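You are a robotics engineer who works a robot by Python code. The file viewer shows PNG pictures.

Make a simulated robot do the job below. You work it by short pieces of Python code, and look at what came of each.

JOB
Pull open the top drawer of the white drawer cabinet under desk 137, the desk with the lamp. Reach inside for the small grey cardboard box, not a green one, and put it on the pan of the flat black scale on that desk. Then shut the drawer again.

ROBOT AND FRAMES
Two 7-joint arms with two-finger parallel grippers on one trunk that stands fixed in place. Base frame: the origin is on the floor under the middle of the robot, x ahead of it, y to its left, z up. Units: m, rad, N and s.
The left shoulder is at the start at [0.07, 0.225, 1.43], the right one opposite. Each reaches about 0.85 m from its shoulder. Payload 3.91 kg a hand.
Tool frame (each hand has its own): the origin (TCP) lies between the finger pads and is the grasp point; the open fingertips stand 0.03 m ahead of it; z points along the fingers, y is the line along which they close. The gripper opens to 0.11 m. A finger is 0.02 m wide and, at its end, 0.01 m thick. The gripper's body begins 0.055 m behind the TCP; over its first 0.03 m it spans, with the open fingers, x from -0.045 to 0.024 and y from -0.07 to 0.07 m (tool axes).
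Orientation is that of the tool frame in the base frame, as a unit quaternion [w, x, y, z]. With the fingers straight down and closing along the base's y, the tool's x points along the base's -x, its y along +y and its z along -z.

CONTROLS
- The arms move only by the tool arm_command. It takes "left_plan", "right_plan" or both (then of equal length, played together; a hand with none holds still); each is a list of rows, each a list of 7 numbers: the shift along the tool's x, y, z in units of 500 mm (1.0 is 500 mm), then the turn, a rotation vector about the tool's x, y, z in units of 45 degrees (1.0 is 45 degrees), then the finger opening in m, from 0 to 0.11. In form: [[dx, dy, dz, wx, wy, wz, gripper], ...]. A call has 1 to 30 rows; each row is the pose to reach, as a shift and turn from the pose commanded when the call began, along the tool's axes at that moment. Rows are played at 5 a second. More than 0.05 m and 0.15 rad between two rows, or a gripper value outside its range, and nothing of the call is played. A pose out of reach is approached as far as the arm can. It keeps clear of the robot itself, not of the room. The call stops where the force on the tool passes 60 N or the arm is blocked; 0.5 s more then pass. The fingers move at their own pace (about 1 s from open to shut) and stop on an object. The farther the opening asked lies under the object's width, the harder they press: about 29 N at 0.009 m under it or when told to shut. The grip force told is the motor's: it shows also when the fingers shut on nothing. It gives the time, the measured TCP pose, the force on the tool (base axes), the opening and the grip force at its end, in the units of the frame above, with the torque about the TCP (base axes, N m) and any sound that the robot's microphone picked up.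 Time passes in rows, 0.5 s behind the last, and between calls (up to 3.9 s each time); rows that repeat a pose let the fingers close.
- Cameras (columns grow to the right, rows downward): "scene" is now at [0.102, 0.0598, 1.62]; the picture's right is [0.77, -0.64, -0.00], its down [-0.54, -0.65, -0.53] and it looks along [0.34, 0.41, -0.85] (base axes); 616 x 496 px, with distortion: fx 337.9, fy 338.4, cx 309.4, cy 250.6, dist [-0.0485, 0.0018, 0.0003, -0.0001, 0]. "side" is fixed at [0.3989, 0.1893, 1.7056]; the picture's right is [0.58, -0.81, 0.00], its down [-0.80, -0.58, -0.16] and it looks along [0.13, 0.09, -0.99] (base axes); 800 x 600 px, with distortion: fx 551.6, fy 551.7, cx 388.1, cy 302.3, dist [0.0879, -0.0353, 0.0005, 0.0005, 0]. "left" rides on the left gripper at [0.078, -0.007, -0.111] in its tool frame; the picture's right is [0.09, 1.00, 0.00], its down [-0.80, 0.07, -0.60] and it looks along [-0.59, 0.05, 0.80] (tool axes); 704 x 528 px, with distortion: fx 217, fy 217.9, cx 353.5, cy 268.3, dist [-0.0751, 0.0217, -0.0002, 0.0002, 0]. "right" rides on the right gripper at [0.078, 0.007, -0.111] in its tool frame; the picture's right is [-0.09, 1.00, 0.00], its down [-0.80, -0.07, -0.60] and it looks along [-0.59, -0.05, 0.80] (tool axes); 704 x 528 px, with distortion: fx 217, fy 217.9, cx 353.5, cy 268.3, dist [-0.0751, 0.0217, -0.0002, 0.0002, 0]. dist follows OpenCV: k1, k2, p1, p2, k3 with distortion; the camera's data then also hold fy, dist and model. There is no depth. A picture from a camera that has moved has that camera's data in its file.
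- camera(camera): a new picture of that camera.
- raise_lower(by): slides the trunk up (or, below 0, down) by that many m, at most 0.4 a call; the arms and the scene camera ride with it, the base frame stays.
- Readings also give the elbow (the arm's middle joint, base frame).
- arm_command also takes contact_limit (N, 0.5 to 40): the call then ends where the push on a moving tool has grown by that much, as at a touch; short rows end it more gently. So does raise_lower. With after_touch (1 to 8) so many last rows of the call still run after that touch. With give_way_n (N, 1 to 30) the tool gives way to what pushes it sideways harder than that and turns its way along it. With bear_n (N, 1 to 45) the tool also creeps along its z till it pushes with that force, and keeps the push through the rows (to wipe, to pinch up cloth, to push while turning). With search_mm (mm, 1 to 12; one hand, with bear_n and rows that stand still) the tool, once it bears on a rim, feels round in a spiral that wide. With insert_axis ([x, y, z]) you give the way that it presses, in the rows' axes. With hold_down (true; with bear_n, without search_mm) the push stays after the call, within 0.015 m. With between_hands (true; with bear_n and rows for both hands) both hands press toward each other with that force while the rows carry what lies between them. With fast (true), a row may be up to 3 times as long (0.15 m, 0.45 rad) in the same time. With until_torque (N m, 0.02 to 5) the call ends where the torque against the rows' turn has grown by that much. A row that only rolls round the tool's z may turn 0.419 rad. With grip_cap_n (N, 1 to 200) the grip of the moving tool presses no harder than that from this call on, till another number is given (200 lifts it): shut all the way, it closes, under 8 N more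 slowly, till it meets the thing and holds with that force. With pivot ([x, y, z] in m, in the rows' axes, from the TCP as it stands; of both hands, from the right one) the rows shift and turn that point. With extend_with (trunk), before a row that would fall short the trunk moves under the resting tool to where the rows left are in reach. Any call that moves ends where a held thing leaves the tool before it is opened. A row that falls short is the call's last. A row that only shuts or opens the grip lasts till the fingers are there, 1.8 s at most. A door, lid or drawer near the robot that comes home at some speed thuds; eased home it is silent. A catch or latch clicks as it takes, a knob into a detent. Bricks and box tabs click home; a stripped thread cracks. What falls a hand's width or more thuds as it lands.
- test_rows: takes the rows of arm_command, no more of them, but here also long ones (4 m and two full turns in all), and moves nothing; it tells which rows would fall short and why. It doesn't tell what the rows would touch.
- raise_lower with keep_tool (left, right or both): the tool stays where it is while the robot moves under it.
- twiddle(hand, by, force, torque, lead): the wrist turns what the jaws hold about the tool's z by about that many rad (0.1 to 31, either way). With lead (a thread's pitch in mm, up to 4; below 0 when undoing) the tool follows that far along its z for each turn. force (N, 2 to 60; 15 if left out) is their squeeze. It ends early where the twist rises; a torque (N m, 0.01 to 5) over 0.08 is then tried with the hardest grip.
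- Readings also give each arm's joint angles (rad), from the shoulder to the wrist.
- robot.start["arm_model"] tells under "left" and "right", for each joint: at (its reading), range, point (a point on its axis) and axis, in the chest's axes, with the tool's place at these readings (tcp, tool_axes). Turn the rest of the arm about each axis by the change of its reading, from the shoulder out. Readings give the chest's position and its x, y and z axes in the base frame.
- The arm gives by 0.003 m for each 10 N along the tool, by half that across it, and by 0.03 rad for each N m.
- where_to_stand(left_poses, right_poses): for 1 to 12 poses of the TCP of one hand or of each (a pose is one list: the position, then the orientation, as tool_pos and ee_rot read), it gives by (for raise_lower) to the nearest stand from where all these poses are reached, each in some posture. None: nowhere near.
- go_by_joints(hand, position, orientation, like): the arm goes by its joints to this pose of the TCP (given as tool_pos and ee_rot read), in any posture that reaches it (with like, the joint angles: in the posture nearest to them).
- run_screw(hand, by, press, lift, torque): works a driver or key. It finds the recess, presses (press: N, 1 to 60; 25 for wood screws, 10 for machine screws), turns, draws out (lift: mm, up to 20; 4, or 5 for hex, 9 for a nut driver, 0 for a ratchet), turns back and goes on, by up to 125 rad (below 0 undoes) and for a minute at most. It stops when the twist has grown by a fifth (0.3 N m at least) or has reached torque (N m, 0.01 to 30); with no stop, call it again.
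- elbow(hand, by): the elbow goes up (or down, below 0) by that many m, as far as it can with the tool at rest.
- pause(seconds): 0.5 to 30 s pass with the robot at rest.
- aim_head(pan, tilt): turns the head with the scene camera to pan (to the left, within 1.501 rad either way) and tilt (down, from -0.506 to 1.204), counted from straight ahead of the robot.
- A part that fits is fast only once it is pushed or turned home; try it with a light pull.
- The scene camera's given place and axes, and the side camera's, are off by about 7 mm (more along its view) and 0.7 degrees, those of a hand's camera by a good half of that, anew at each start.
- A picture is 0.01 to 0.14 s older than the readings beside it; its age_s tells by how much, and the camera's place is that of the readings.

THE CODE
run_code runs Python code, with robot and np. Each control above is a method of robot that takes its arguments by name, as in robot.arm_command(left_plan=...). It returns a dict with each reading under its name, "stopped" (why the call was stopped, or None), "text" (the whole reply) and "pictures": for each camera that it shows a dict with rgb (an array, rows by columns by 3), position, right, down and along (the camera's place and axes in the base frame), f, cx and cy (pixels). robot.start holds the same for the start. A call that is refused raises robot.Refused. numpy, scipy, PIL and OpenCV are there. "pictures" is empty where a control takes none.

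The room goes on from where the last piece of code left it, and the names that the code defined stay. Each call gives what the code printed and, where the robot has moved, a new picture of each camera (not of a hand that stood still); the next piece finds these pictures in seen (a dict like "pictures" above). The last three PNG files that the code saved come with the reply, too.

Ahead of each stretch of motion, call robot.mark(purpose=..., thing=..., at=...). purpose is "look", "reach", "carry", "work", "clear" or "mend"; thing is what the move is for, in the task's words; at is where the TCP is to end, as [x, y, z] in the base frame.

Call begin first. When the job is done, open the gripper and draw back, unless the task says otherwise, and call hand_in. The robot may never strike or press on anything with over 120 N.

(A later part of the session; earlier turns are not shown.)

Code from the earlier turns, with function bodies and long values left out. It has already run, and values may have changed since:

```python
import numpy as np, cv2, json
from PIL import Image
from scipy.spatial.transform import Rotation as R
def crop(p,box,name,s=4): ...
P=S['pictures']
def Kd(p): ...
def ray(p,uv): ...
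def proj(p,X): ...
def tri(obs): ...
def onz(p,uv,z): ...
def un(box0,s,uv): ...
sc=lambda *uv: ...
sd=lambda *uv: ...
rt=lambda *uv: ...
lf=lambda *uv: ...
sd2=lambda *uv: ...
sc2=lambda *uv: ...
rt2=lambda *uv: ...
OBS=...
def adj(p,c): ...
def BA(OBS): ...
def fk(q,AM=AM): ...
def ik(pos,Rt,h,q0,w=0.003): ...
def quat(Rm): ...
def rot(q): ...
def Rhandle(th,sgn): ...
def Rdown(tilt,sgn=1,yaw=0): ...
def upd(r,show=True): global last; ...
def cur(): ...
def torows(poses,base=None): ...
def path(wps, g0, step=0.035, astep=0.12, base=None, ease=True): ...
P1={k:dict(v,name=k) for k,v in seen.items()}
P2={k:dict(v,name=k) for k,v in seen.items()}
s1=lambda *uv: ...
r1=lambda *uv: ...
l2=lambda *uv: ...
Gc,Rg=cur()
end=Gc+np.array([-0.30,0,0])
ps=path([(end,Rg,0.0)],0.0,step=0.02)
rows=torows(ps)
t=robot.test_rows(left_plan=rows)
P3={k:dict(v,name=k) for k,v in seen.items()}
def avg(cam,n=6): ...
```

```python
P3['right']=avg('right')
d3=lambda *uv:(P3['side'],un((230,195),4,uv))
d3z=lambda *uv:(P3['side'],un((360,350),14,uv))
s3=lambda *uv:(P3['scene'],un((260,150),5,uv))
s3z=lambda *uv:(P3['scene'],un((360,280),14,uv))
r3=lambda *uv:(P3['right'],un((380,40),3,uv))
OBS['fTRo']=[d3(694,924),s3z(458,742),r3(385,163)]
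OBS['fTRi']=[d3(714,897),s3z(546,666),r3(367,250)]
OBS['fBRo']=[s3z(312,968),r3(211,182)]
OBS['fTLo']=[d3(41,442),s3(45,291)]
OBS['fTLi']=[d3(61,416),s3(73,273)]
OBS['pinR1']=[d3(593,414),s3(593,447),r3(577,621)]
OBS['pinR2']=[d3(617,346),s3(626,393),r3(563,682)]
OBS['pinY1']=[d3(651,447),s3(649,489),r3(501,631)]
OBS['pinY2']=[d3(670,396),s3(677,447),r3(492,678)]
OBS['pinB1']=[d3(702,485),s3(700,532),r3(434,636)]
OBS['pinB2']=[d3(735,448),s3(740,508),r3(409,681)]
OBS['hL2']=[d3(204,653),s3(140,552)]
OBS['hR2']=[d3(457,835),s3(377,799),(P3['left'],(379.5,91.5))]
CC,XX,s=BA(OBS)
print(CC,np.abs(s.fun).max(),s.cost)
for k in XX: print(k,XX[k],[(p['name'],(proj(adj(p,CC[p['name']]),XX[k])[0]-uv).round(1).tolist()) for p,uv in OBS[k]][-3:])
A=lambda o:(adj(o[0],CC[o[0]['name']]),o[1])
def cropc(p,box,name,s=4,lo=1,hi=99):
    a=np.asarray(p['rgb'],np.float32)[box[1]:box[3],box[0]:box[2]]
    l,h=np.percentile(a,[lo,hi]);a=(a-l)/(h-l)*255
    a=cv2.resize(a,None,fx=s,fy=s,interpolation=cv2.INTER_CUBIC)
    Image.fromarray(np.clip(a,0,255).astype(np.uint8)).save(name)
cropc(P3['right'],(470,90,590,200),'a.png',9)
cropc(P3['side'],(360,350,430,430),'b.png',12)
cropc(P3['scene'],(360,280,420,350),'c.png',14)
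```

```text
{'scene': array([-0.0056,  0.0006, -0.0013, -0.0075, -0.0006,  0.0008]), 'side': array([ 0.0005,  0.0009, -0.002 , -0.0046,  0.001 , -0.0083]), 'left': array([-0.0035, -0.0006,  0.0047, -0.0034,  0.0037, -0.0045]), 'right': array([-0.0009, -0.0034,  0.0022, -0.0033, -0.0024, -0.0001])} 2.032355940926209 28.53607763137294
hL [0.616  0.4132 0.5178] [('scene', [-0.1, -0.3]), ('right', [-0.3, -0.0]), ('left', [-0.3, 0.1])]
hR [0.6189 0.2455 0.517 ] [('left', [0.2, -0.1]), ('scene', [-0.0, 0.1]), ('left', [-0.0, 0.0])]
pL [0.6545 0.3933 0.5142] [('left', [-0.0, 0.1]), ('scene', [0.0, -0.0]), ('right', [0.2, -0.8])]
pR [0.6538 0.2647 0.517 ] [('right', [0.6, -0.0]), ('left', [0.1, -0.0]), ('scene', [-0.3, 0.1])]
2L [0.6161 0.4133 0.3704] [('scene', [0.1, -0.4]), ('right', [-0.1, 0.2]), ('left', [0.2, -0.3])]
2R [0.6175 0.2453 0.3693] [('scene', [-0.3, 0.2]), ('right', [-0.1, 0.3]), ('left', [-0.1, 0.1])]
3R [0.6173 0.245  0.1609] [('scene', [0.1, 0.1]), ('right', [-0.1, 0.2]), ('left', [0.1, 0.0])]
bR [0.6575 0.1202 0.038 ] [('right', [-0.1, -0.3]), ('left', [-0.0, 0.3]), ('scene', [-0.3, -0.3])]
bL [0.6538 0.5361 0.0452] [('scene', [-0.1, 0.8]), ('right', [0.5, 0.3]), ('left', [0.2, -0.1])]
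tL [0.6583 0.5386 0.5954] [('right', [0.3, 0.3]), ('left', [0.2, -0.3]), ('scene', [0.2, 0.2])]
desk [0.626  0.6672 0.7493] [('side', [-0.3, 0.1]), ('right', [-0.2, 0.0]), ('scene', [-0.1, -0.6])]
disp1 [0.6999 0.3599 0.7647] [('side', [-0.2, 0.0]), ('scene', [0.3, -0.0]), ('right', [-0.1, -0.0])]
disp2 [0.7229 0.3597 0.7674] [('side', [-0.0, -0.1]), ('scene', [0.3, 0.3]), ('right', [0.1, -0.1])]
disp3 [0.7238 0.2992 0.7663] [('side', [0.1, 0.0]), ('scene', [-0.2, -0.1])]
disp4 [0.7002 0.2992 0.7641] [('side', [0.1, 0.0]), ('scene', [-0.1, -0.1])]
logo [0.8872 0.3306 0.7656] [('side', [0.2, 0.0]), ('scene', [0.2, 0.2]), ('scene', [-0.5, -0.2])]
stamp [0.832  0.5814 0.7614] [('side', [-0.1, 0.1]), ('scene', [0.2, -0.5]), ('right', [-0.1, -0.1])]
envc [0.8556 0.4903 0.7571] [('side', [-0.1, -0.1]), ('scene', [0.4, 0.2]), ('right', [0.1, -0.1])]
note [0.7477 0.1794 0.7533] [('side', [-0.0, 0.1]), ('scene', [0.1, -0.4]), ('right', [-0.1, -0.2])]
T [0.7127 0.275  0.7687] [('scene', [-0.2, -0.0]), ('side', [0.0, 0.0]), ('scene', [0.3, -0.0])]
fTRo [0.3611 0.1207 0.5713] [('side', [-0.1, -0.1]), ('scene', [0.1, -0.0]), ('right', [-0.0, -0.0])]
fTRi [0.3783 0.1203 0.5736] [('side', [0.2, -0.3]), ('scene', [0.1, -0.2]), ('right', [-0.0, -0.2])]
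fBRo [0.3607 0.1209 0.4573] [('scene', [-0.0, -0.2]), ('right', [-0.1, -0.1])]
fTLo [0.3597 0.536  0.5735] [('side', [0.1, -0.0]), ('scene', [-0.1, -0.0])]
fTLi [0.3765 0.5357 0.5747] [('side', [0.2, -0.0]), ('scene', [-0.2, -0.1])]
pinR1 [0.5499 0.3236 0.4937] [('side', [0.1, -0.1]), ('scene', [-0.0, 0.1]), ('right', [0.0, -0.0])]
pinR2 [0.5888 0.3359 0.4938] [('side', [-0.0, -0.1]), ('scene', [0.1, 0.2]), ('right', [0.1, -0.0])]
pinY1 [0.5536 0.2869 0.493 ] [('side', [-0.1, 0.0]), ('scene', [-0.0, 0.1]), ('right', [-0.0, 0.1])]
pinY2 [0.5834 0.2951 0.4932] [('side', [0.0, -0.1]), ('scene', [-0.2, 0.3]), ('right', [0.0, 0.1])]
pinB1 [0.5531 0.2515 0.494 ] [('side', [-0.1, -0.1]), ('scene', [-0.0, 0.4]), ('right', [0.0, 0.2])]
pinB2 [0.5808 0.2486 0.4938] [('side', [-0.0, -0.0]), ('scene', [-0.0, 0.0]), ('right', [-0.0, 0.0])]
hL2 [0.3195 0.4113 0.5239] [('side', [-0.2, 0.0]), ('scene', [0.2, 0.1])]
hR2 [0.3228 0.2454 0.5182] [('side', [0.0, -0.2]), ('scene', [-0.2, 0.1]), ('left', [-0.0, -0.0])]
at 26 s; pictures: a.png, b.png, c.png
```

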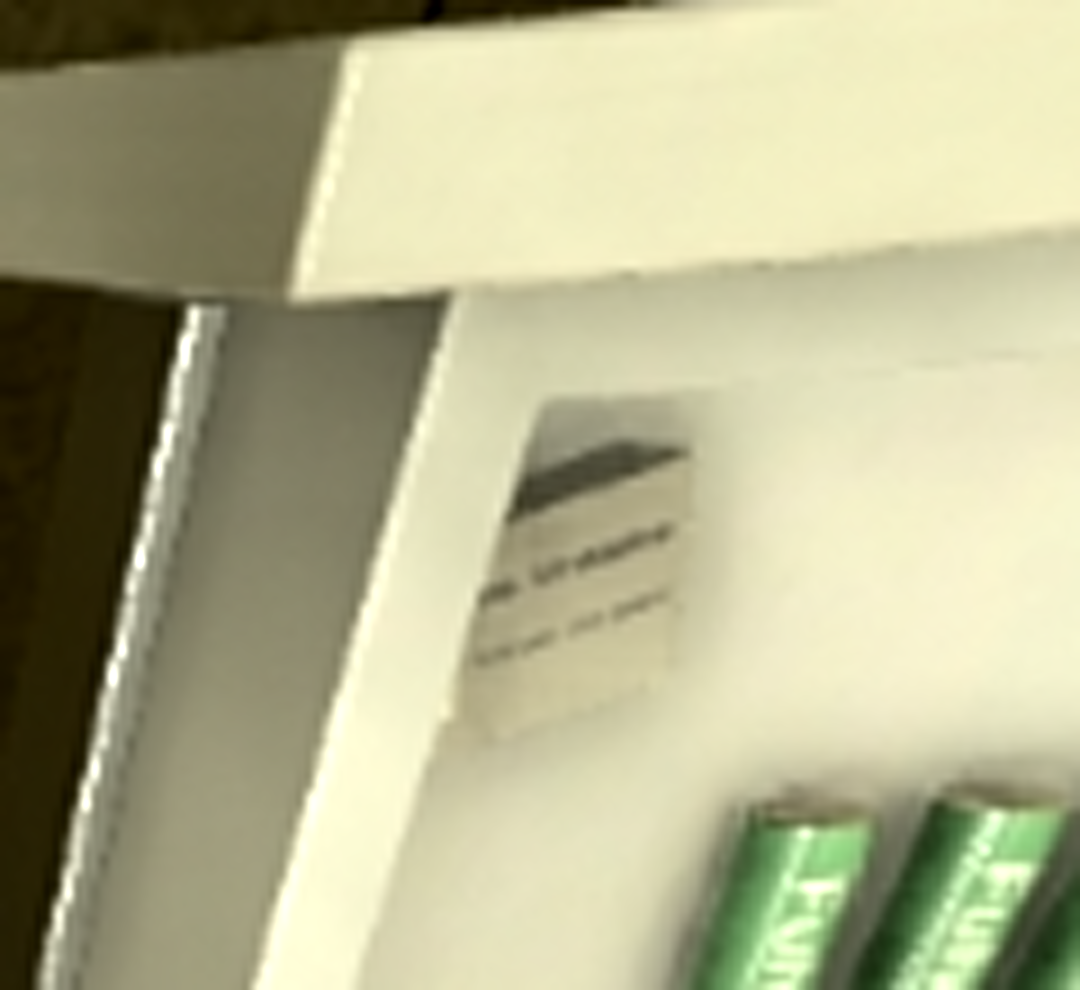

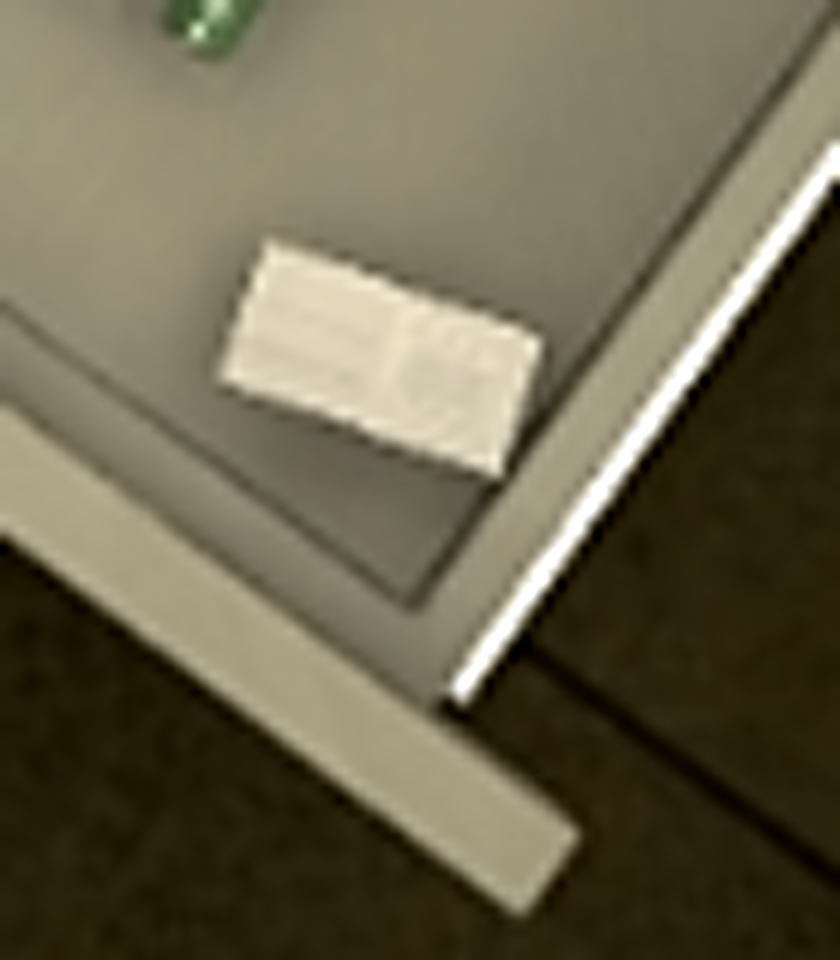

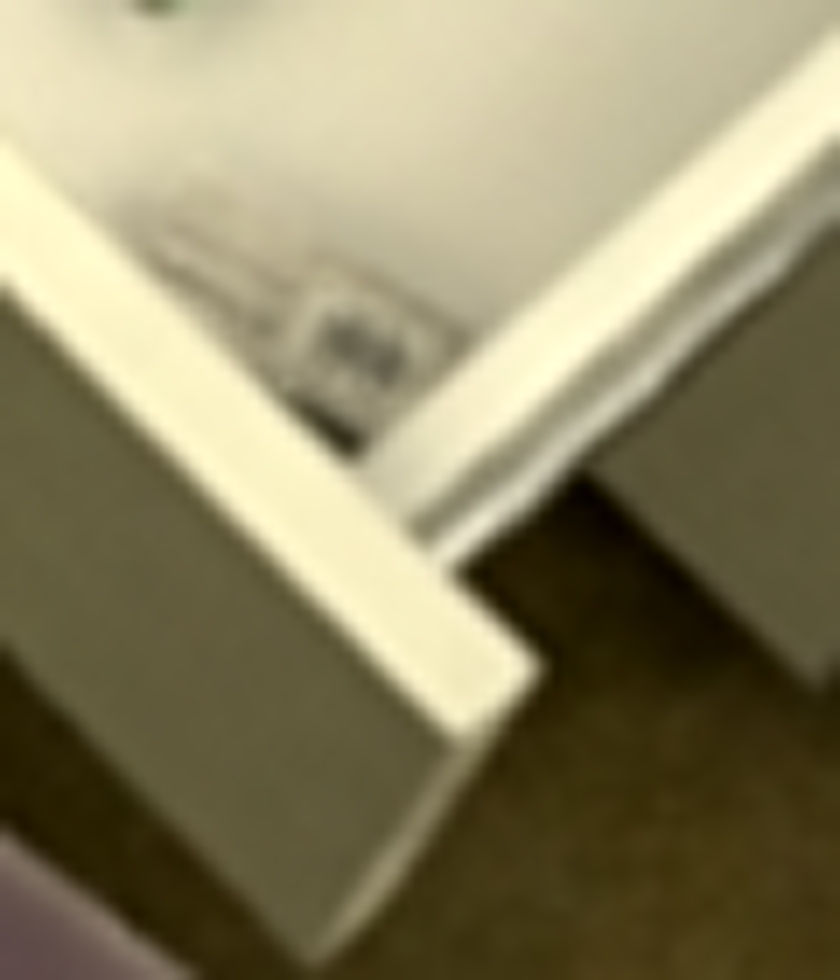

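```python
r3z=lambda *uv:(P3['right'],un((470,90),9,uv))
T=lambda *o:tri([A(x) for x in o])
print('box near-left top',T(d3z(252,441),r3z(694,451)))
print('box far-left top',T(d3z(314,278),r3z(678,672)))
print('inner wall corner top',T(d3z(484,716),r3z(543,397)))
print('outer wall corner',T(d3z(505,828),r3z(452,290)))
zt=T(d3z(252,441),r3z(694,451))[0][2]
cs=np.array([onz(*A(d3z(*uv)),zt) for uv in [(252,441),(314,278),(636,396),(581,557)]]);print(cs,cs.mean(0))
print(np.linalg.norm(cs-np.roll(cs,1,0),axis=1),np.degrees(np.arctan2(*( (cs[0]-cs[3])+(cs[1]-cs[2]) )[[1,0]])))
# bottom corner
for z in (0.485,0.488,0.49,0.492): print(z,onz(*A(r3z(622,438)),z))
zw=T(d3z(484,716),r3z(543,397))[0][2]
for uv in [(0,355),(484,716),(975,30),(0,470)]: print('wall',onz(*A(d3z(*uv)),zw))
for uv in [(543,397),(1075,352),(355,975),(250,980)]: print('wall r',onz(*A(r3z(*uv)),zw))
for uv in [(585,636),(633,557),(548,610),(478,558)]: print('batt',onz(*A(d3(*uv)),0.5))
for uv in [(415,515),(470,435),(275,410)]: print('green',onz(*A(d3(*uv)),0.505))
```

```text
box near-left top (array([0.4022, 0.2157, 0.5019]), [0.0003, 0.0003])
box far-left top (array([0.4274, 0.2228, 0.5036]), [0.0002, 0.0002])
inner wall corner top (array([0.39  , 0.1634, 0.5467]), [0.0002, 0.0002])
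outer wall corner (array([0.3796, 0.1513, 0.5468]), [0.001, 0.001])
[[0.4019 0.2158 0.5019]
 [0.4277 0.2228 0.5019]
 [0.4425 0.172  0.5019]
 [0.4176 0.1645 0.5019]] [0.4224 0.1938 0.5019]
[0.0536 0.0267 0.0529 0.026 ] 106.6322918929019
0.485 [0.4028 0.219  0.485 ]
0.488 [0.4024 0.2168 0.488 ]
0.49 [0.4021 0.2153 0.49  ]
0.492 [0.4019 0.2138 0.492 ]
wall [0.3899 0.2525 0.5467]
wall [0.3898 0.1634 0.5467]
wall [0.5148 0.1633 0.5467]
wall [0.3763 0.2424 0.5467]
wall r [0.3901 0.1633 0.5467]
wall r [0.3903 0.2137 0.5467]
wall r [0.4473 0.1628 0.5467]
wall r [0.4471 0.1505 0.5467]
batt [0.4474 0.2537 0.5   ]
batt [0.4977 0.2581 0.5   ]
batt [0.4468 0.2784 0.5   ]
batt [0.4471 0.3264 0.5   ]
green [0.4455 0.3678 0.505 ]
green [0.4987 0.3701 0.505 ]
green [0.4465 0.4651 0.505 ]
at 26 s; pictures: none, as the robot has not moved
```

```python
cropc(P1['right'],(400,205,560,370),'a.png',6)
cropc(P2['left'],(250,205,470,325),'b.png',5)
cropc(P['side'],(470,395,640,580),'c.png',5)
```

```text
at 26 s; pictures: a.png, b.png, c.png
```

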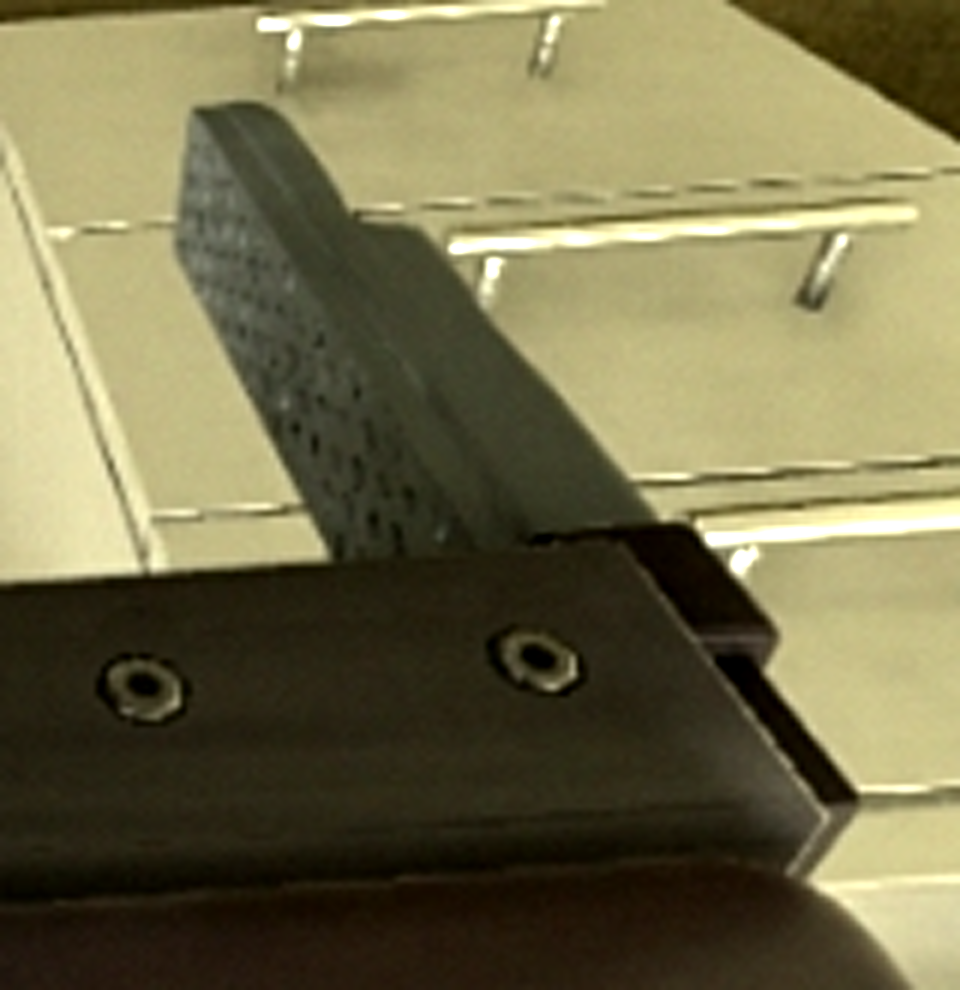

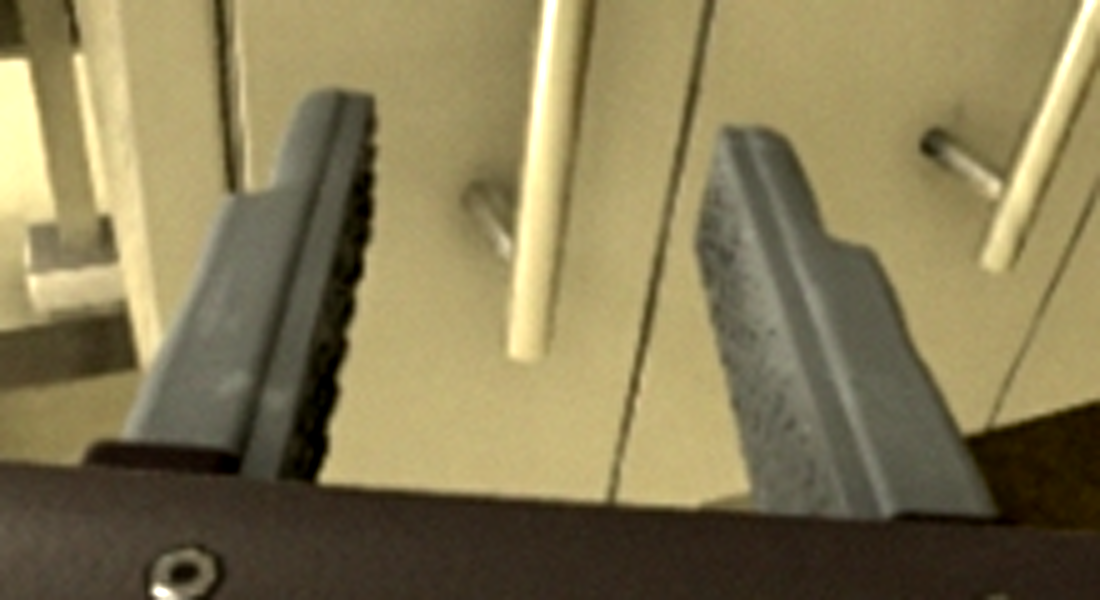

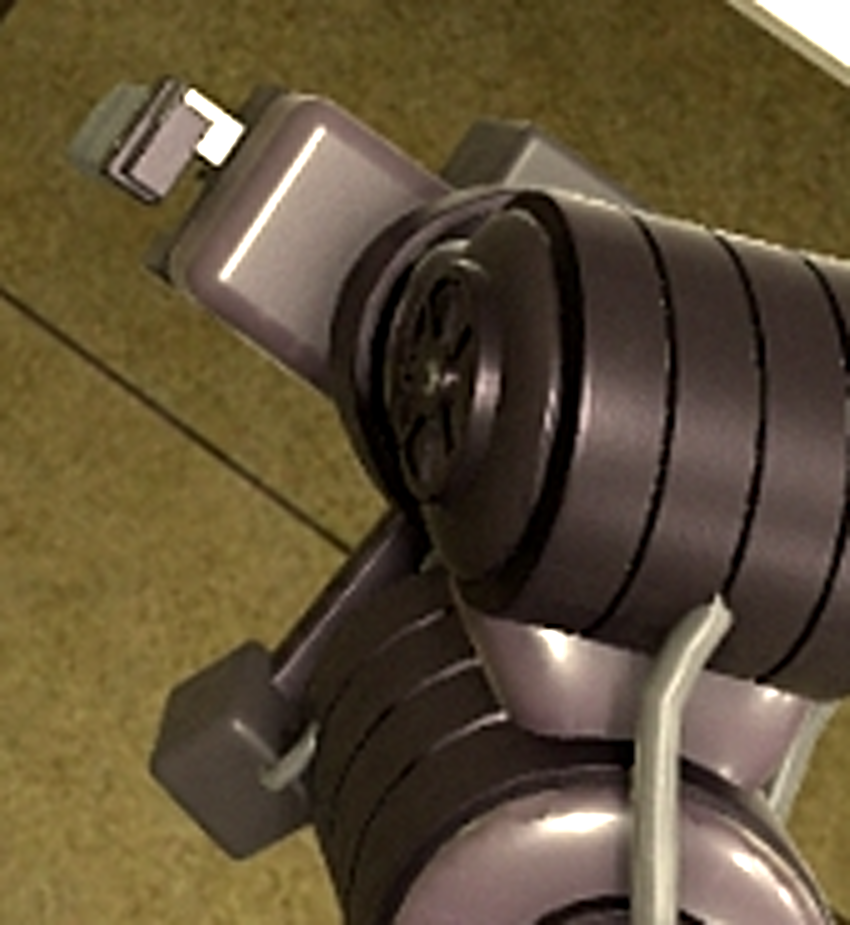

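```python
p2=np.array([0.5321,0.328,0.559]);R2=rot([0.395,-0.585,0.588,-0.394])
def ontool(cam,uv,x,p=p2,Rm=R2):
    o,v=ray(cam,uv);o=Rm.T@(o-p);v=Rm.T@v;return (o+v*(x-o[0])/v[0]).round(4)
for nm,cam in (('raw',P2['left']),('adj',adj(P2['left'],CC['left']))):
    print(nm)
    for uv in [(374,94),(308,95),(274,190),(230,196),(175,330),(118,440),(275,478),(722,127),(780,132),(828,238),(872,250),(915,340),(997,515),(850,515)]:
        print(uv,ontool(cam,un((250,205),5,uv),0.01))
    for uv in [(205,294),(523,312),(166,346),(557,364)]: print('body',uv,ontool(cam,uv,0.024))
    for uv in [(90,440),(240,452)]: print('carriage',ontool(cam,un((250,205),5,uv),0.0125))
```

```text
raw
(374, 94) [ 0.01   -0.0221  0.0311]
(308, 95) [ 0.01   -0.0313  0.0291]
(274, 190) [ 0.01   -0.0311  0.0022]
(230, 196) [ 0.01  -0.036 -0.   ]
(175, 330) [ 0.01   -0.0358 -0.0266]
(118, 440) [ 0.01   -0.0367 -0.0428]
(275, 478) [ 0.01   -0.0222 -0.0461]
(722, 127) [0.01   0.0284 0.0298]
(780, 132) [0.01   0.037  0.0298]
(828, 238) [0.01   0.0374 0.0011]
(872, 250) [ 0.01    0.0425 -0.0009]
(915, 340) [ 0.01    0.0426 -0.0191]
(997, 515) [ 0.01    0.0426 -0.0451]
(850, 515) [ 0.01    0.0285 -0.0461]
body (205, 294) [ 0.024  -0.0532 -0.0604]
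body (523, 312) [ 0.024   0.0619 -0.0593]
body (166, 346) [ 0.024  -0.053  -0.0807]
body (557, 364) [ 0.024   0.0592 -0.0803]
carriage [ 0.0125 -0.038  -0.0456]
carriage [ 0.0125 -0.0252 -0.0457]
adj
(374, 94) [ 0.01   -0.0243  0.0284]
(308, 95) [ 0.01   -0.033   0.0264]
(274, 190) [ 0.01   -0.0329  0.0009]
(230, 196) [ 0.01   -0.0375 -0.0012]
(175, 330) [ 0.01   -0.0374 -0.0265]
(118, 440) [ 0.01   -0.0383 -0.0419]
(275, 478) [ 0.01   -0.0245 -0.045 ]
(722, 127) [0.01   0.024  0.0277]
(780, 132) [0.01   0.0323 0.0278]
(828, 238) [0.01   0.0328 0.0004]
(872, 250) [ 0.01    0.0377 -0.0015]
(915, 340) [ 0.01    0.0378 -0.0188]
(997, 515) [ 0.01    0.0378 -0.0437]
(850, 515) [ 0.01    0.0242 -0.0448]
body (205, 294) [ 0.024  -0.0536 -0.0593]
body (523, 312) [ 0.024   0.0559 -0.0578]
body (166, 346) [ 0.024  -0.0535 -0.0785]
body (557, 364) [ 0.024   0.0533 -0.0778]
carriage [ 0.0125 -0.0395 -0.0447]
carriage [ 0.0125 -0.0273 -0.0448]
at 26 s; pictures: none, as the robot has not moved
```

```python
def boxpts(lo_,hi_,d=0.003):
    ax=[np.linspace(a,b,max(2,int(np.ceil(abs(b-a)/d))+1)) for a,b in zip(lo_,hi_)]
    g=np.stack(np.meshgrid(*ax,indexing='ij'),-1);m=np.ones(g.shape[:3],bool);m[1:-1,1:-1,1:-1]=False
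    return g[m]
def grip_pts(gap):
    h=gap/2;f=[]
    for s_ in (1,-1):
        f+=[boxpts((-.01,s_*h,0),(.01,s_*(h+.01),.03)),boxpts((-.01,s_*h,-.045),(.01,s_*(h+.0145),0)),boxpts((-.0125,s_*h,-.06),(.0125,s_*(h+.017),-.044))]
    body=np.vstack([boxpts((-.024,-.058,-.13),(.024,.058,-.056)),boxpts((-.045,-.03,-.13),(-.024,.03,-.06))])
    cam=boxpts((.062,-.025,-.145),(.108,.012,-.098))
    return dict(fing=np.vstack(f),body=body,cam=cam)
WALLS={'front':((.378,.151,.47),(.390,.505,.547)),'panel':((.360,.120,.457),(.378,.537,.574)),'right':((.378,.151,.47),(.8,.1634,.547)),'batt':((.446,.246,.48),(.5,.335,.504))}
def sdist(X,b):
    c=(np.array(b[0])+b[1])/2;e=(np.array(b[1])-b[0])/2;q=np.abs(X-c)-e
    return (np.linalg.norm(np.maximum(q,0),axis=1)+np.minimum(q.max(1),0)).min()
def clear(p,Rm,gap,W=None):
    W=W or WALLS;out={}
    for k,X in grip_pts(gap).items():
        Y=X@Rm.T+p
        for w,b in W.items():
            d=sdist(Y,b)
            if d<0.02: out[k+'-'+w]=round(d*1000,1)
        if k=='fing': out['floor']=round((Y[:,2].min()-ZF)*1000,1)
    return {k:float(v) for k,v in out.items()}
ZF=0.4895
BC=np.array([0.4224,0.1938,0.496]);ang=np.radians(106.6)
eL=np.array([np.cos(ang),np.sin(ang),0]);eS=np.array([np.sin(ang),-np.cos(ang),0])
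def Rgrasp(t,ph):
    R0=np.stack([eL,np.cross([0,0,-1.],eL),[0,0,-1.]],1)   # camera to +y, tool y = +eS
    return R0@R.from_euler('x',ph,degrees=True).as_matrix()@R.from_euler('y',-t,degrees=True).as_matrix()
def gpose(t,ph,s_,gap,off=0.0,fl=0.002):
    Rm=Rgrasp(t,ph);p=BC+s_*eL+off*eS-0.025*Rm[:,2]
    zmin=(grip_pts(gap)['fing']@Rm.T+p)[:,2].min()
    p=p+Rm[:,2]*((ZF+fl-zmin)/Rm[2,2])
    return p,Rm
print(Rgrasp(15,8))
for t in (0,10,15,20):
  for ph in (0,4,8,12):
    p,Rm=gpose(t,ph,0.0,0.036,0.002,0.0015)
    print(t,ph,p.round(4),clear(p,Rm,0.036),'| shut',clear(p-0.002*eS,Rm,0.026))
```

```text
[[-0.3105  0.949  -0.0549]
 [ 0.9154  0.2829 -0.2864]
 [-0.2563 -0.1392 -0.9565]]
0 0 [0.4243 0.1944 0.521 ] {'fing-front': 0.3, 'fing-panel': 9.2, 'fing-right': 12.1, 'floor': 1.5, 'body-panel': 3.0} | shut {'fing-front': 3.2, 'fing-panel': 12.1, 'fing-right': 13.0, 'floor': 1.5, 'body-panel': 3.0}
0 4 [0.4261 0.1949 0.5229] {'fing-front': 2.2, 'fing-panel': 14.0, 'fing-right': 12.7, 'floor': 1.5, 'body-panel': 8.0} | shut {'fing-front': 5.1, 'fing-panel': 16.9, 'fing-right': 13.5, 'floor': 1.8, 'body-panel': 8.0}
0 8 [0.4282 0.1955 0.5246] {'fing-front': 4.5, 'fing-panel': 16.5, 'fing-right': 13.3, 'floor': 1.5, 'body-panel': 13.4} | shut {'fing-front': 7.3, 'fing-panel': 19.3, 'fing-right': 14.2, 'floor': 2.2, 'body-panel': 13.1}
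0 12 [0.4305 0.1962 0.5262] {'fing-front': 5.4, 'fing-panel': 17.4, 'fing-right': 13.6, 'floor': 1.5, 'body-panel': 19.1} | shut {'fing-front': 8.2, 'fing-right': 14.4, 'floor': 2.5, 'body-panel': 18.7}
10 0 [0.423  0.1988 0.5223] {'fing-front': -2.2, 'fing-panel': 5.2, 'fing-right': 13.0, 'floor': 1.5, 'body-panel': -0.7} | shut {'fing-front': 0.6, 'fing-panel': 8.1, 'fing-right': 13.8, 'floor': 1.5, 'body-panel': -0.7}
10 4 [0.4248 0.1997 0.5242] {'fing-front': 0.8, 'fing-panel': 10.4, 'fing-right': 13.3, 'floor': 1.5, 'body-panel': 4.0} | shut {'fing-front': 3.6, 'fing-panel': 13.2, 'fing-right': 14.2, 'floor': 1.8, 'body-panel': 3.8}
10 8 [0.4268 0.2007 0.5259] {'fing-front': 2.9, 'fing-panel': 14.9, 'fing-right': 13.8, 'floor': 1.5, 'body-panel': 9.1} | shut {'fing-front': 5.8, 'fing-panel': 17.8, 'fing-right': 14.7, 'floor': 2.2, 'body-panel': 8.8}
10 12 [0.4291 0.2017 0.5274] {'fing-front': 5.3, 'fing-panel': 17.3, 'fing-right': 14.4, 'floor': 1.5, 'body-panel': 14.4} | shut {'fing-front': 8.1, 'fing-right': 15.2, 'floor': 2.5, 'body-panel': 14.0}
15 0 [0.4223 0.2012 0.5226] {'fing-front': -3.4, 'fing-panel': 3.1, 'fing-right': 13.1, 'floor': 1.5, 'body-panel': -3.6, 'cam-panel': 15.3} | shut {'fing-front': -0.7, 'fing-panel': 6.0, 'fing-right': 14.0, 'floor': 1.5, 'body-panel': -3.6, 'cam-panel': 15.3}
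15 4 [0.424  0.2023 0.5244] {'fing-front': -0.2, 'fing-panel': 8.4, 'fing-right': 13.7, 'floor': 1.5, 'body-panel': 1.0, 'cam-panel': 17.9} | shut {'fing-front': 2.7, 'fing-panel': 11.3, 'fing-right': 14.5, 'floor': 1.8, 'body-panel': 1.0, 'cam-panel': 17.8}
15 8 [0.426  0.2034 0.5262] {'fing-front': 2.1, 'fing-panel': 13.4, 'fing-right': 14.3, 'floor': 1.5, 'body-panel': 6.0} | shut {'fing-front': 4.9, 'fing-panel': 16.2, 'fing-right': 15.2, 'floor': 2.2, 'body-panel': 5.6}
15 12 [0.4283 0.2046 0.5277] {'fing-front': 4.6, 'fing-panel': 16.6, 'fing-right': 15.1, 'floor': 1.5, 'body-panel': 11.2} | shut {'fing-front': 7.3, 'fing-panel': 19.3, 'fing-right': 16.0, 'floor': 2.5, 'body-panel': 10.8}
20 0 [0.4215 0.2037 0.5226] {'fing-front': -4.6, 'fing-panel': 1.1, 'fing-right': 13.4, 'floor': 1.5, 'body-panel': -7.0, 'cam-panel': 3.8} | shut {'fing-front': -2.0, 'fing-panel': 3.7, 'fing-right': 14.3, 'floor': 1.5, 'body-panel': -7.0, 'cam-panel': 3.8}
20 4 [0.4233 0.2049 0.5245] {'fing-front': -1.5, 'fing-panel': 6.2, 'fing-right': 14.2, 'floor': 1.5, 'body-panel': -2.2, 'cam-panel': 6.3} | shut {'fing-front': 1.3, 'fing-panel': 9.1, 'fing-right': 15.0, 'floor': 1.8, 'body-panel': -2.4, 'cam-panel': 6.1}
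20 8 [0.4252 0.2062 0.5262] {'fing-front': 1.2, 'fing-panel': 11.3, 'fing-right': 15.1, 'floor': 1.5, 'body-panel': 2.2, 'cam-panel': 9.1} | shut {'fing-front': 4.1, 'fing-panel': 14.1, 'fing-right': 15.9, 'floor': 2.2, 'body-panel': 2.1, 'cam-panel': 8.8}
20 12 [0.4274 0.2076 0.5277] {'fing-front': 3.6, 'fing-panel': 15.6, 'fing-right': 16.1, 'floor': 1.5, 'body-panel': 7.4, 'cam-panel': 12.3} | shut {'fing-front': 6.3, 'fing-panel': 18.3, 'fing-right': 16.9, 'floor': 2.5, 'body-panel': 6.9, 'cam-panel': 11.8}
at 26 s; pictures: none, as the robot has not moved
```

```python
GP,GR=gpose(10,7,-0.003,0.036,0.002,0.001)
print(GP,clear(GP,GR,0.036))
PRE=GP-0.07*GR[:,2]
pc,Rc=cur()
def Rmix(f,fz=None):
    # swing the tool's z from the handle direction to the grasp direction, and roll the camera past the robot's side
    fz=f if fz is None else fz
    z0,z1=Rc[:,2],GR[:,2];ax=np.cross(z0,z1);a=np.arccos(z0@z1);ax/=np.linalg.norm(ax)
    R1=R.from_rotvec(ax*a).as_matrix()@Rc
    roll=R.from_matrix(R1.T@GR).as_rotvec()[2]%(2*np.pi)
    return R.from_rotvec(ax*a*fz).as_matrix()@Rc@R.from_euler('z',roll*f).as_matrix()
print(Rmix(.5),np.abs(Rmix(1)-GR).max())
wps=[(pc-0.04*Rc[:,2],Rmix(0.02),.04),([.275,.32,.585],Rmix(.22),.04),([.325,.29,.63],Rmix(.47),.038),([.395,.245,.638],Rmix(.74),.036),(PRE-0.025*GR[:,2],Rmix(.95),.036),(PRE,GR,.036)]
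ps=[(pc,Rc,0.04)]+path(wps,0.04,step=0.025,astep=0.135)
print(len(ps))
W2=dict(WALLS,bar=((.315,.245,.512),(.327,.413,.524)),rhand=((.33,-.08,.62),(.5,.08,.95)))
for p,Rm,g in ps: print(p.round(3),clear(p,Rm,g,W2))
rows=torows(ps)
print(robot.test_rows(left_plan=rows)['text'])
for tilt in (12,16,20,24):
  for x in (0.76,0.775,0.79):
    Rm=Rdown(tilt,1,7)@R.from_euler('z',-30,degrees=True).as_matrix()
    p=np.array([x,0.325,0.773])-0.027*Rm[:,2]
    q,e,pts=ik(p,Rm,1.039,np.array([1.24,0.32,-0.28,0.48,-0.73,-0.92,1.2]),w=0.0005)
    print(tilt,x,q.round(2),round(e,4),robot.where_to_stand(left_poses=[p.tolist()+quat(Rm)])['text'])
```

```text
[0.4271 0.1974 0.525 ] {'fing-front': 3.2, 'fing-panel': 14.9, 'fing-right': 10.7, 'floor': 1.0, 'body-panel': 7.4}
[[-0.8409 -0.087   0.5341]
 [-0.1793  0.976  -0.1233]
 [-0.5106 -0.1995 -0.8364]] 3.3306690738754696e-16
26
[0.312 0.329 0.522] {'fing-panel': 9.4, 'fing-bar': 12.2, 'floor': -6.8}
[0.295 0.329 0.527] {'fing-bar': 10.0, 'floor': -2.2}
[0.275 0.329 0.536] {'fing-bar': 18.7, 'floor': 6.6}
[0.275 0.328 0.546] {'floor': 15.5}
[0.275 0.327 0.557] {'floor': 25.8}
[0.275 0.324 0.569] {'floor': 36.6}
[0.275 0.322 0.58 ] {'floor': 47.2}
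[0.276 0.319 0.589] {'floor': 57.2}
[0.281 0.315 0.599] {'floor': 67.8}
[0.289 0.309 0.609] {'floor': 78.5}
[0.3   0.304 0.618] {'floor': 88.6}
[0.312 0.297 0.625] {'floor': 97.1}
[0.323 0.291 0.63 ] {'floor': 103.0}
[0.334 0.284 0.632] {'floor': 106.3}
[0.346 0.277 0.634] {'floor': 109.1}
[0.358 0.269 0.635] {'floor': 111.6}
[0.37  0.261 0.637] {'floor': 113.7}
[0.382 0.254 0.638] {'floor': 115.3}
[0.393 0.246 0.638] {'floor': 116.4}
[0.403 0.24  0.637] {'floor': 115.8}
[0.414 0.233 0.635] {'floor': 113.1}
[0.424 0.227 0.631] {'floor': 108.5}
[0.431 0.221 0.625] {'floor': 102.1}
[0.433 0.216 0.617] {'floor': 93.9}
[0.433 0.213 0.603] {'floor': 78.9}
[0.432 0.211 0.593] {'floor': 69.4}
left hand would fall short: row 24, 25, 26 (row 24: joint 1, 2 at its end (1 is at the shoulder); short by 0.006 m and 0.07 rad; another posture of the arm reaches the last pose; with extend_with the robot looks for a place from which the rows are in reach)
12 0.76 [ 1.4   0.2  -0.05  0.16 -0.42 -1.33  0.89] 0.0 by: None
12 0.775 [ 1.42  0.14  0.03  0.12 -0.   -1.32  0.5 ] 0.0076 by: None
12 0.79 [ 1.42  0.14  0.03  0.12 -0.   -1.3   0.51] 0.0203 by: None
16 0.76 [ 1.35  0.25 -0.16  0.26 -0.77 -1.24  1.24] 0.0 by: None
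16 0.775 [ 1.39  0.19 -0.08  0.16 -0.4  -1.26  0.88] 0.0 by: None
16 0.79 [ 1.41  0.14  0.03  0.12 -0.   -1.25  0.51] 0.0081 by: None
20 0.76 [ 1.25  0.29 -0.18  0.45 -0.91 -1.21  1.4 ] 0.0 by: 0.0
20 0.775 [ 1.33  0.25 -0.2   0.29 -0.73 -1.17  1.23] 0.0 by: None
20 0.79 [ 1.39  0.19 -0.1   0.16 -0.37 -1.18  0.87] 0.0 by: None
24 0.76 [ 1.15  0.31 -0.17  0.63 -0.94 -1.2   1.46] 0.0 by: 0.0
24 0.775 [ 1.22  0.29 -0.22  0.49 -0.84 -1.14  1.37] 0.0 by: 0.0
24 0.79 [ 1.31  0.25 -0.24  0.31 -0.68 -1.09  1.22] 0.0 by: None
at 26 s; pictures: scene, side
```

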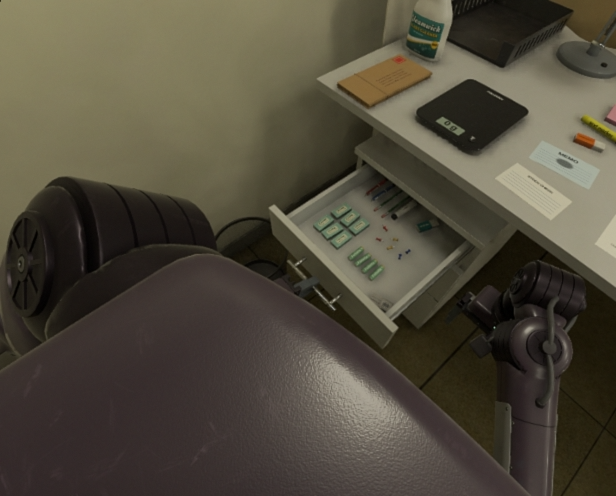

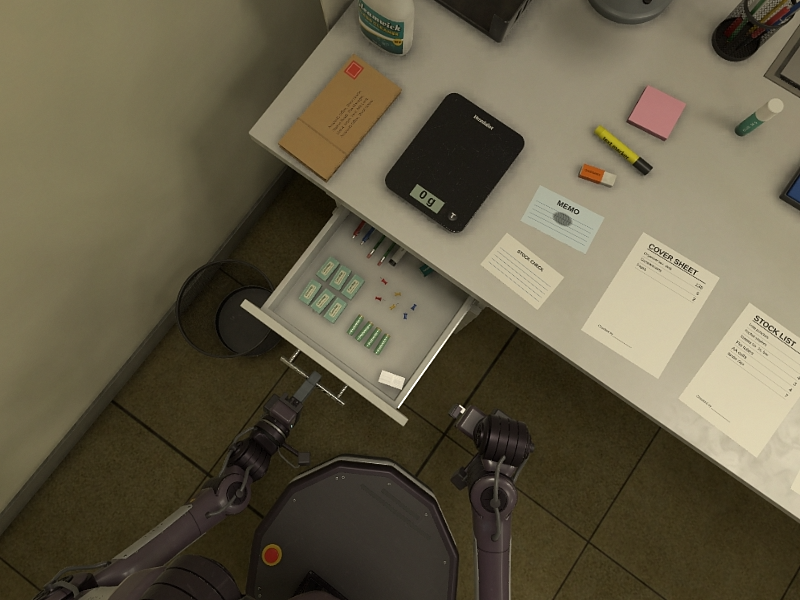

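```python
GP,GR=gpose(14,7.5,-0.004,0.036,0.002,0.001)
print(GP,clear(GP,GR,0.036))
PRE=GP-0.07*GR[:,2]
for qs in ([0.6,0.5,-0.9,1.3,-0.8,-0.8,0.0],[0.3,0.1,-0.2,1.4,-0.2,-1.4,-1.0]):
    q,e,pts=ik(GP,GR,1.039,np.array(qs));print(q.round(2),e,pts[3])
variants={
'B':[(pc-0.035*Rc[:,2],Rmix(0.0),.04),([.29,.325,.59],Rmix(.05,.15),.04),([.36,.30,.63],Rmix(.17,.35),.038),([.44,.25,.635],Rmix(.5,.7),.036),(PRE-0.025*GR[:,2],Rmix(.95,1),.036),(PRE,GR,.036)],
'C':[(pc-0.035*Rc[:,2],Rmix(0.0,.05),.04),([.30,.325,.59],Rmix(.06,.35),.04),([.35,.30,.625],Rmix(.2,.6),.038),([.41,.25,.63],Rmix(.55,.85),.036),(PRE-0.025*GR[:,2],Rmix(.95,1),.036),(PRE,GR,.036)],
'D':[(pc-0.035*Rc[:,2],Rmix(0.02,.0),.04),([.30,.31,.595],Rmix(.2,.2),.04),([.36,.28,.635],Rmix(.4,.45),.038),([.42,.24,.635],Rmix(.7,.7),.036),(PRE-0.025*GR[:,2],Rmix(.97,.95),.036),(PRE,GR,.036)],
}
PS={}
for k,w in variants.items():
    ps=[(pc,Rc,0.04)]+path(w,0.04,step=0.028,astep=0.138);PS[k]=ps
    mins={}
    for p,Rm,g in ps[2:]:
        for a,b in clear(p,Rm,g,W2).items():
            if a!='floor': mins[a]=min(mins.get(a,99),b)
    try: t=robot.test_rows(left_plan=torows(ps[:30]));print(k,len(ps),mins,{a:b for a,b in t.items() if a!='pictures'})
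    except Exception as ex: print(k,len(ps),ex)
```

```text
[0.4271 0.1987 0.5254] {'fing-front': 3.1, 'fing-panel': 14.3, 'fing-right': 10.2, 'floor': 1.0, 'body-panel': 5.6}
[ 0.44  0.66 -0.72  1.38 -1.31 -0.49  0.54] 4.138485480430805e-05 [0.1881 0.3994 0.8258]
[ 0.02 -0.27  0.37  1.56 -0.31 -1.64 -1.31] 5.243394587538572e-05 [0.0949 0.1532 0.7491]
B 26 {'fing-bar': 15.9, 'fing-panel': 13.4} {'stopped': None, 'text': 'every row is in reach', 'every row is in reach': ''}
C 26 {'fing-bar': 15.9, 'fing-panel': 13.4} {'stopped': None, 'text': 'every row is in reach', 'every row is in reach': ''}
D 25 {'fing-bar': 13.2} {'stopped': None, 'text': 'every row is in reach', 'every row is in reach': ''}
at 26 s; pictures: scene, side
```

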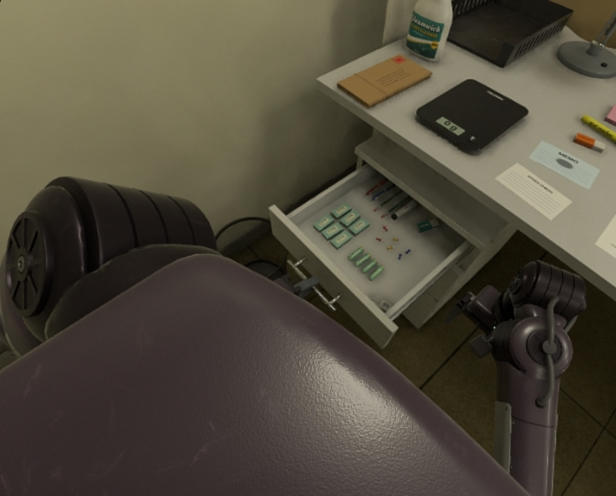

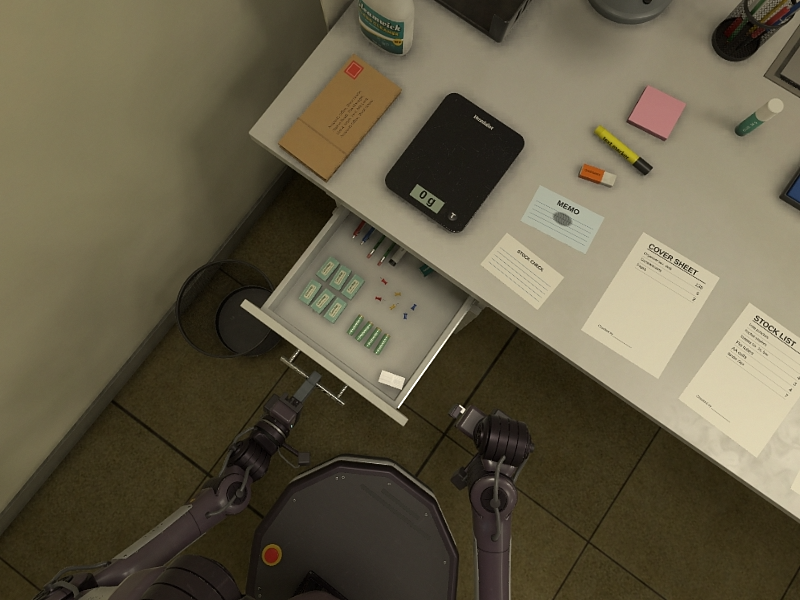

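```python
def Rplace(tilt,GR=None,az=187):
    GR=globals()['GR'] if GR is None else GR
    w=-GR[:,2];yaw=np.radians(az)-np.arctan2(w[1],w[0]);R1=R.from_euler('z',yaw).as_matrix()@GR
    t0=np.arccos(w[2]);d=np.array([np.cos(np.radians(az)),np.sin(np.radians(az)),0]);ax=np.cross([0,0,1.],d)
    return R.from_rotvec(ax*(np.radians(tilt)-t0)).as_matrix()@R1
print(np.degrees(np.arccos(-GR[2,2])))
for k in 'BD':
  for tilt,x in ((16,0.77),(19,0.775),(22,0.78),(25,0.79)):
    Rm=Rplace(tilt);p=np.array([x,0.325,0.773])-0.027*Rm[:,2]
    ps=PS[k][2::2]+[(PRE,GR,.036),(GP,GR,.036),(PRE,GR,.036),(np.array([.52,.26,.83]),Rm,.036),(p+[0,0,.04],Rm,.036),(p,Rm,.036)]
    print(k,tilt,x,len(ps),robot.test_rows(left_plan=torows(ps))['text'])
```

```text
15.846917163889067
B 16 0.77 18 left hand would fall short: row 16, 17, 18 (row 16: joint 5, 7 at its end (1 is at the shoulder); short by 0.005 m and 0.035 rad; another posture of the arm reaches the last pose; with extend_with the robot looks for a place from which the rows are in reach)
B 19 0.775 18 left hand would fall short: row 16, 17, 18 (row 16: joint 5, 7 at its end (1 is at the shoulder); short by 0.005 m and 0.035 rad; another posture of the arm reaches the last pose; with extend_with the robot looks for a place from which the rows are in reach)
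B 22 0.78 18 left hand would fall short: row 16 (row 16: joint 5, 7 at its end (1 is at the shoulder); short by 0.005 m and 0.035 rad; another posture of the arm reaches the last pose; with extend_with the robot looks for a place from which the rows are in reach)
B 25 0.79 18 left hand would fall short: row 16 (row 16: joint 5, 7 at its end (1 is at the shoulder); short by 0.005 m and 0.035 rad; another posture of the arm reaches the last pose; with extend_with the robot looks for a place from which the rows are in reach)
D 16 0.77 18 left hand would fall short: row 16, 17, 18 (row 16: joint 5, 7 at its end (1 is at the shoulder); short by 0.004 m and 0.035 rad; another posture of the arm reaches the last pose; with extend_with the robot looks for a place from which the rows are in reach)
D 19 0.775 18 left hand would fall short: row 16, 17, 18 (row 16: joint 5, 7 at its end (1 is at the shoulder); short by 0.005 m and 0.035 rad; another posture of the arm reaches the last pose; with extend_with the robot looks for a place from which the rows are in reach)
D 22 0.78 18 left hand would fall short: row 16 (row 16: joint 5, 7 at its end (1 is at the shoulder); short by 0.005 m and 0.035 rad; another posture of the arm reaches the last pose; with extend_with the robot looks for a place from which the rows are in reach)
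D 25 0.79 18 left hand would fall short: row 16 (row 16: joint 5, 7 at its end (1 is at the shoulder); short by 0.005 m and 0.035 rad; another posture of the arm reaches the last pose; with extend_with the robot looks for a place from which the rows are in reach)
at 26 s; pictures: scene, side
```

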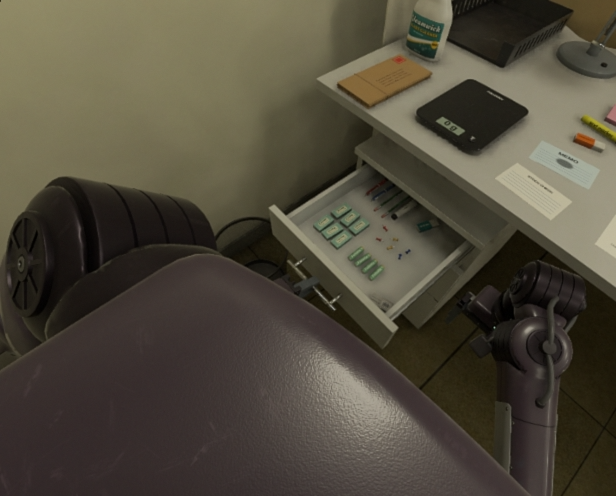

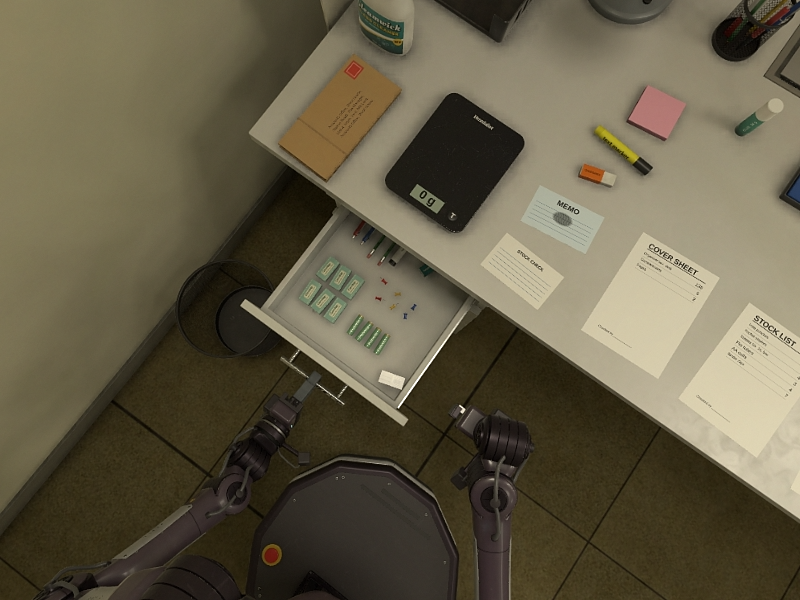

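```python
robot.mark(purpose='reach',thing='small grey cardboard box',at=PRE.tolist())
r=upd(robot.arm_command(left_plan=torows(PS['D'])))
print(PRE,quat(GR))
P4={k:avg(k,4) for k in ('left','right','side','scene')}
cropc(P4['left'],(260,130,460,320),'a.png',5)
crop(P4['right'],(380,0,704,300),'b.png',3)
```

```text
stopped: None | t 32.8 pos [0.4287, 0.2174, 0.5924] rot [0.062, 0.586, 0.798, -0.125] F [-0.1, -0.1, -0.3] T [-0.01, 0.02, -0.01] gap 0.0366 gf 0.1 q [0.682, 0.894, -0.986, 1.621, -1.316, -0.257, 0.791] elbow [0.2068, 0.4493, 0.8901] chest [0.0034, 0.0029, 1.0393] []
[0.4307 0.2175 0.5928] [0.058707453238138856, 0.5855098539490127, 0.7988589154808619, -0.12472401139972498]
at 33 s; pictures: scene, left, side, a.png, b.png
```

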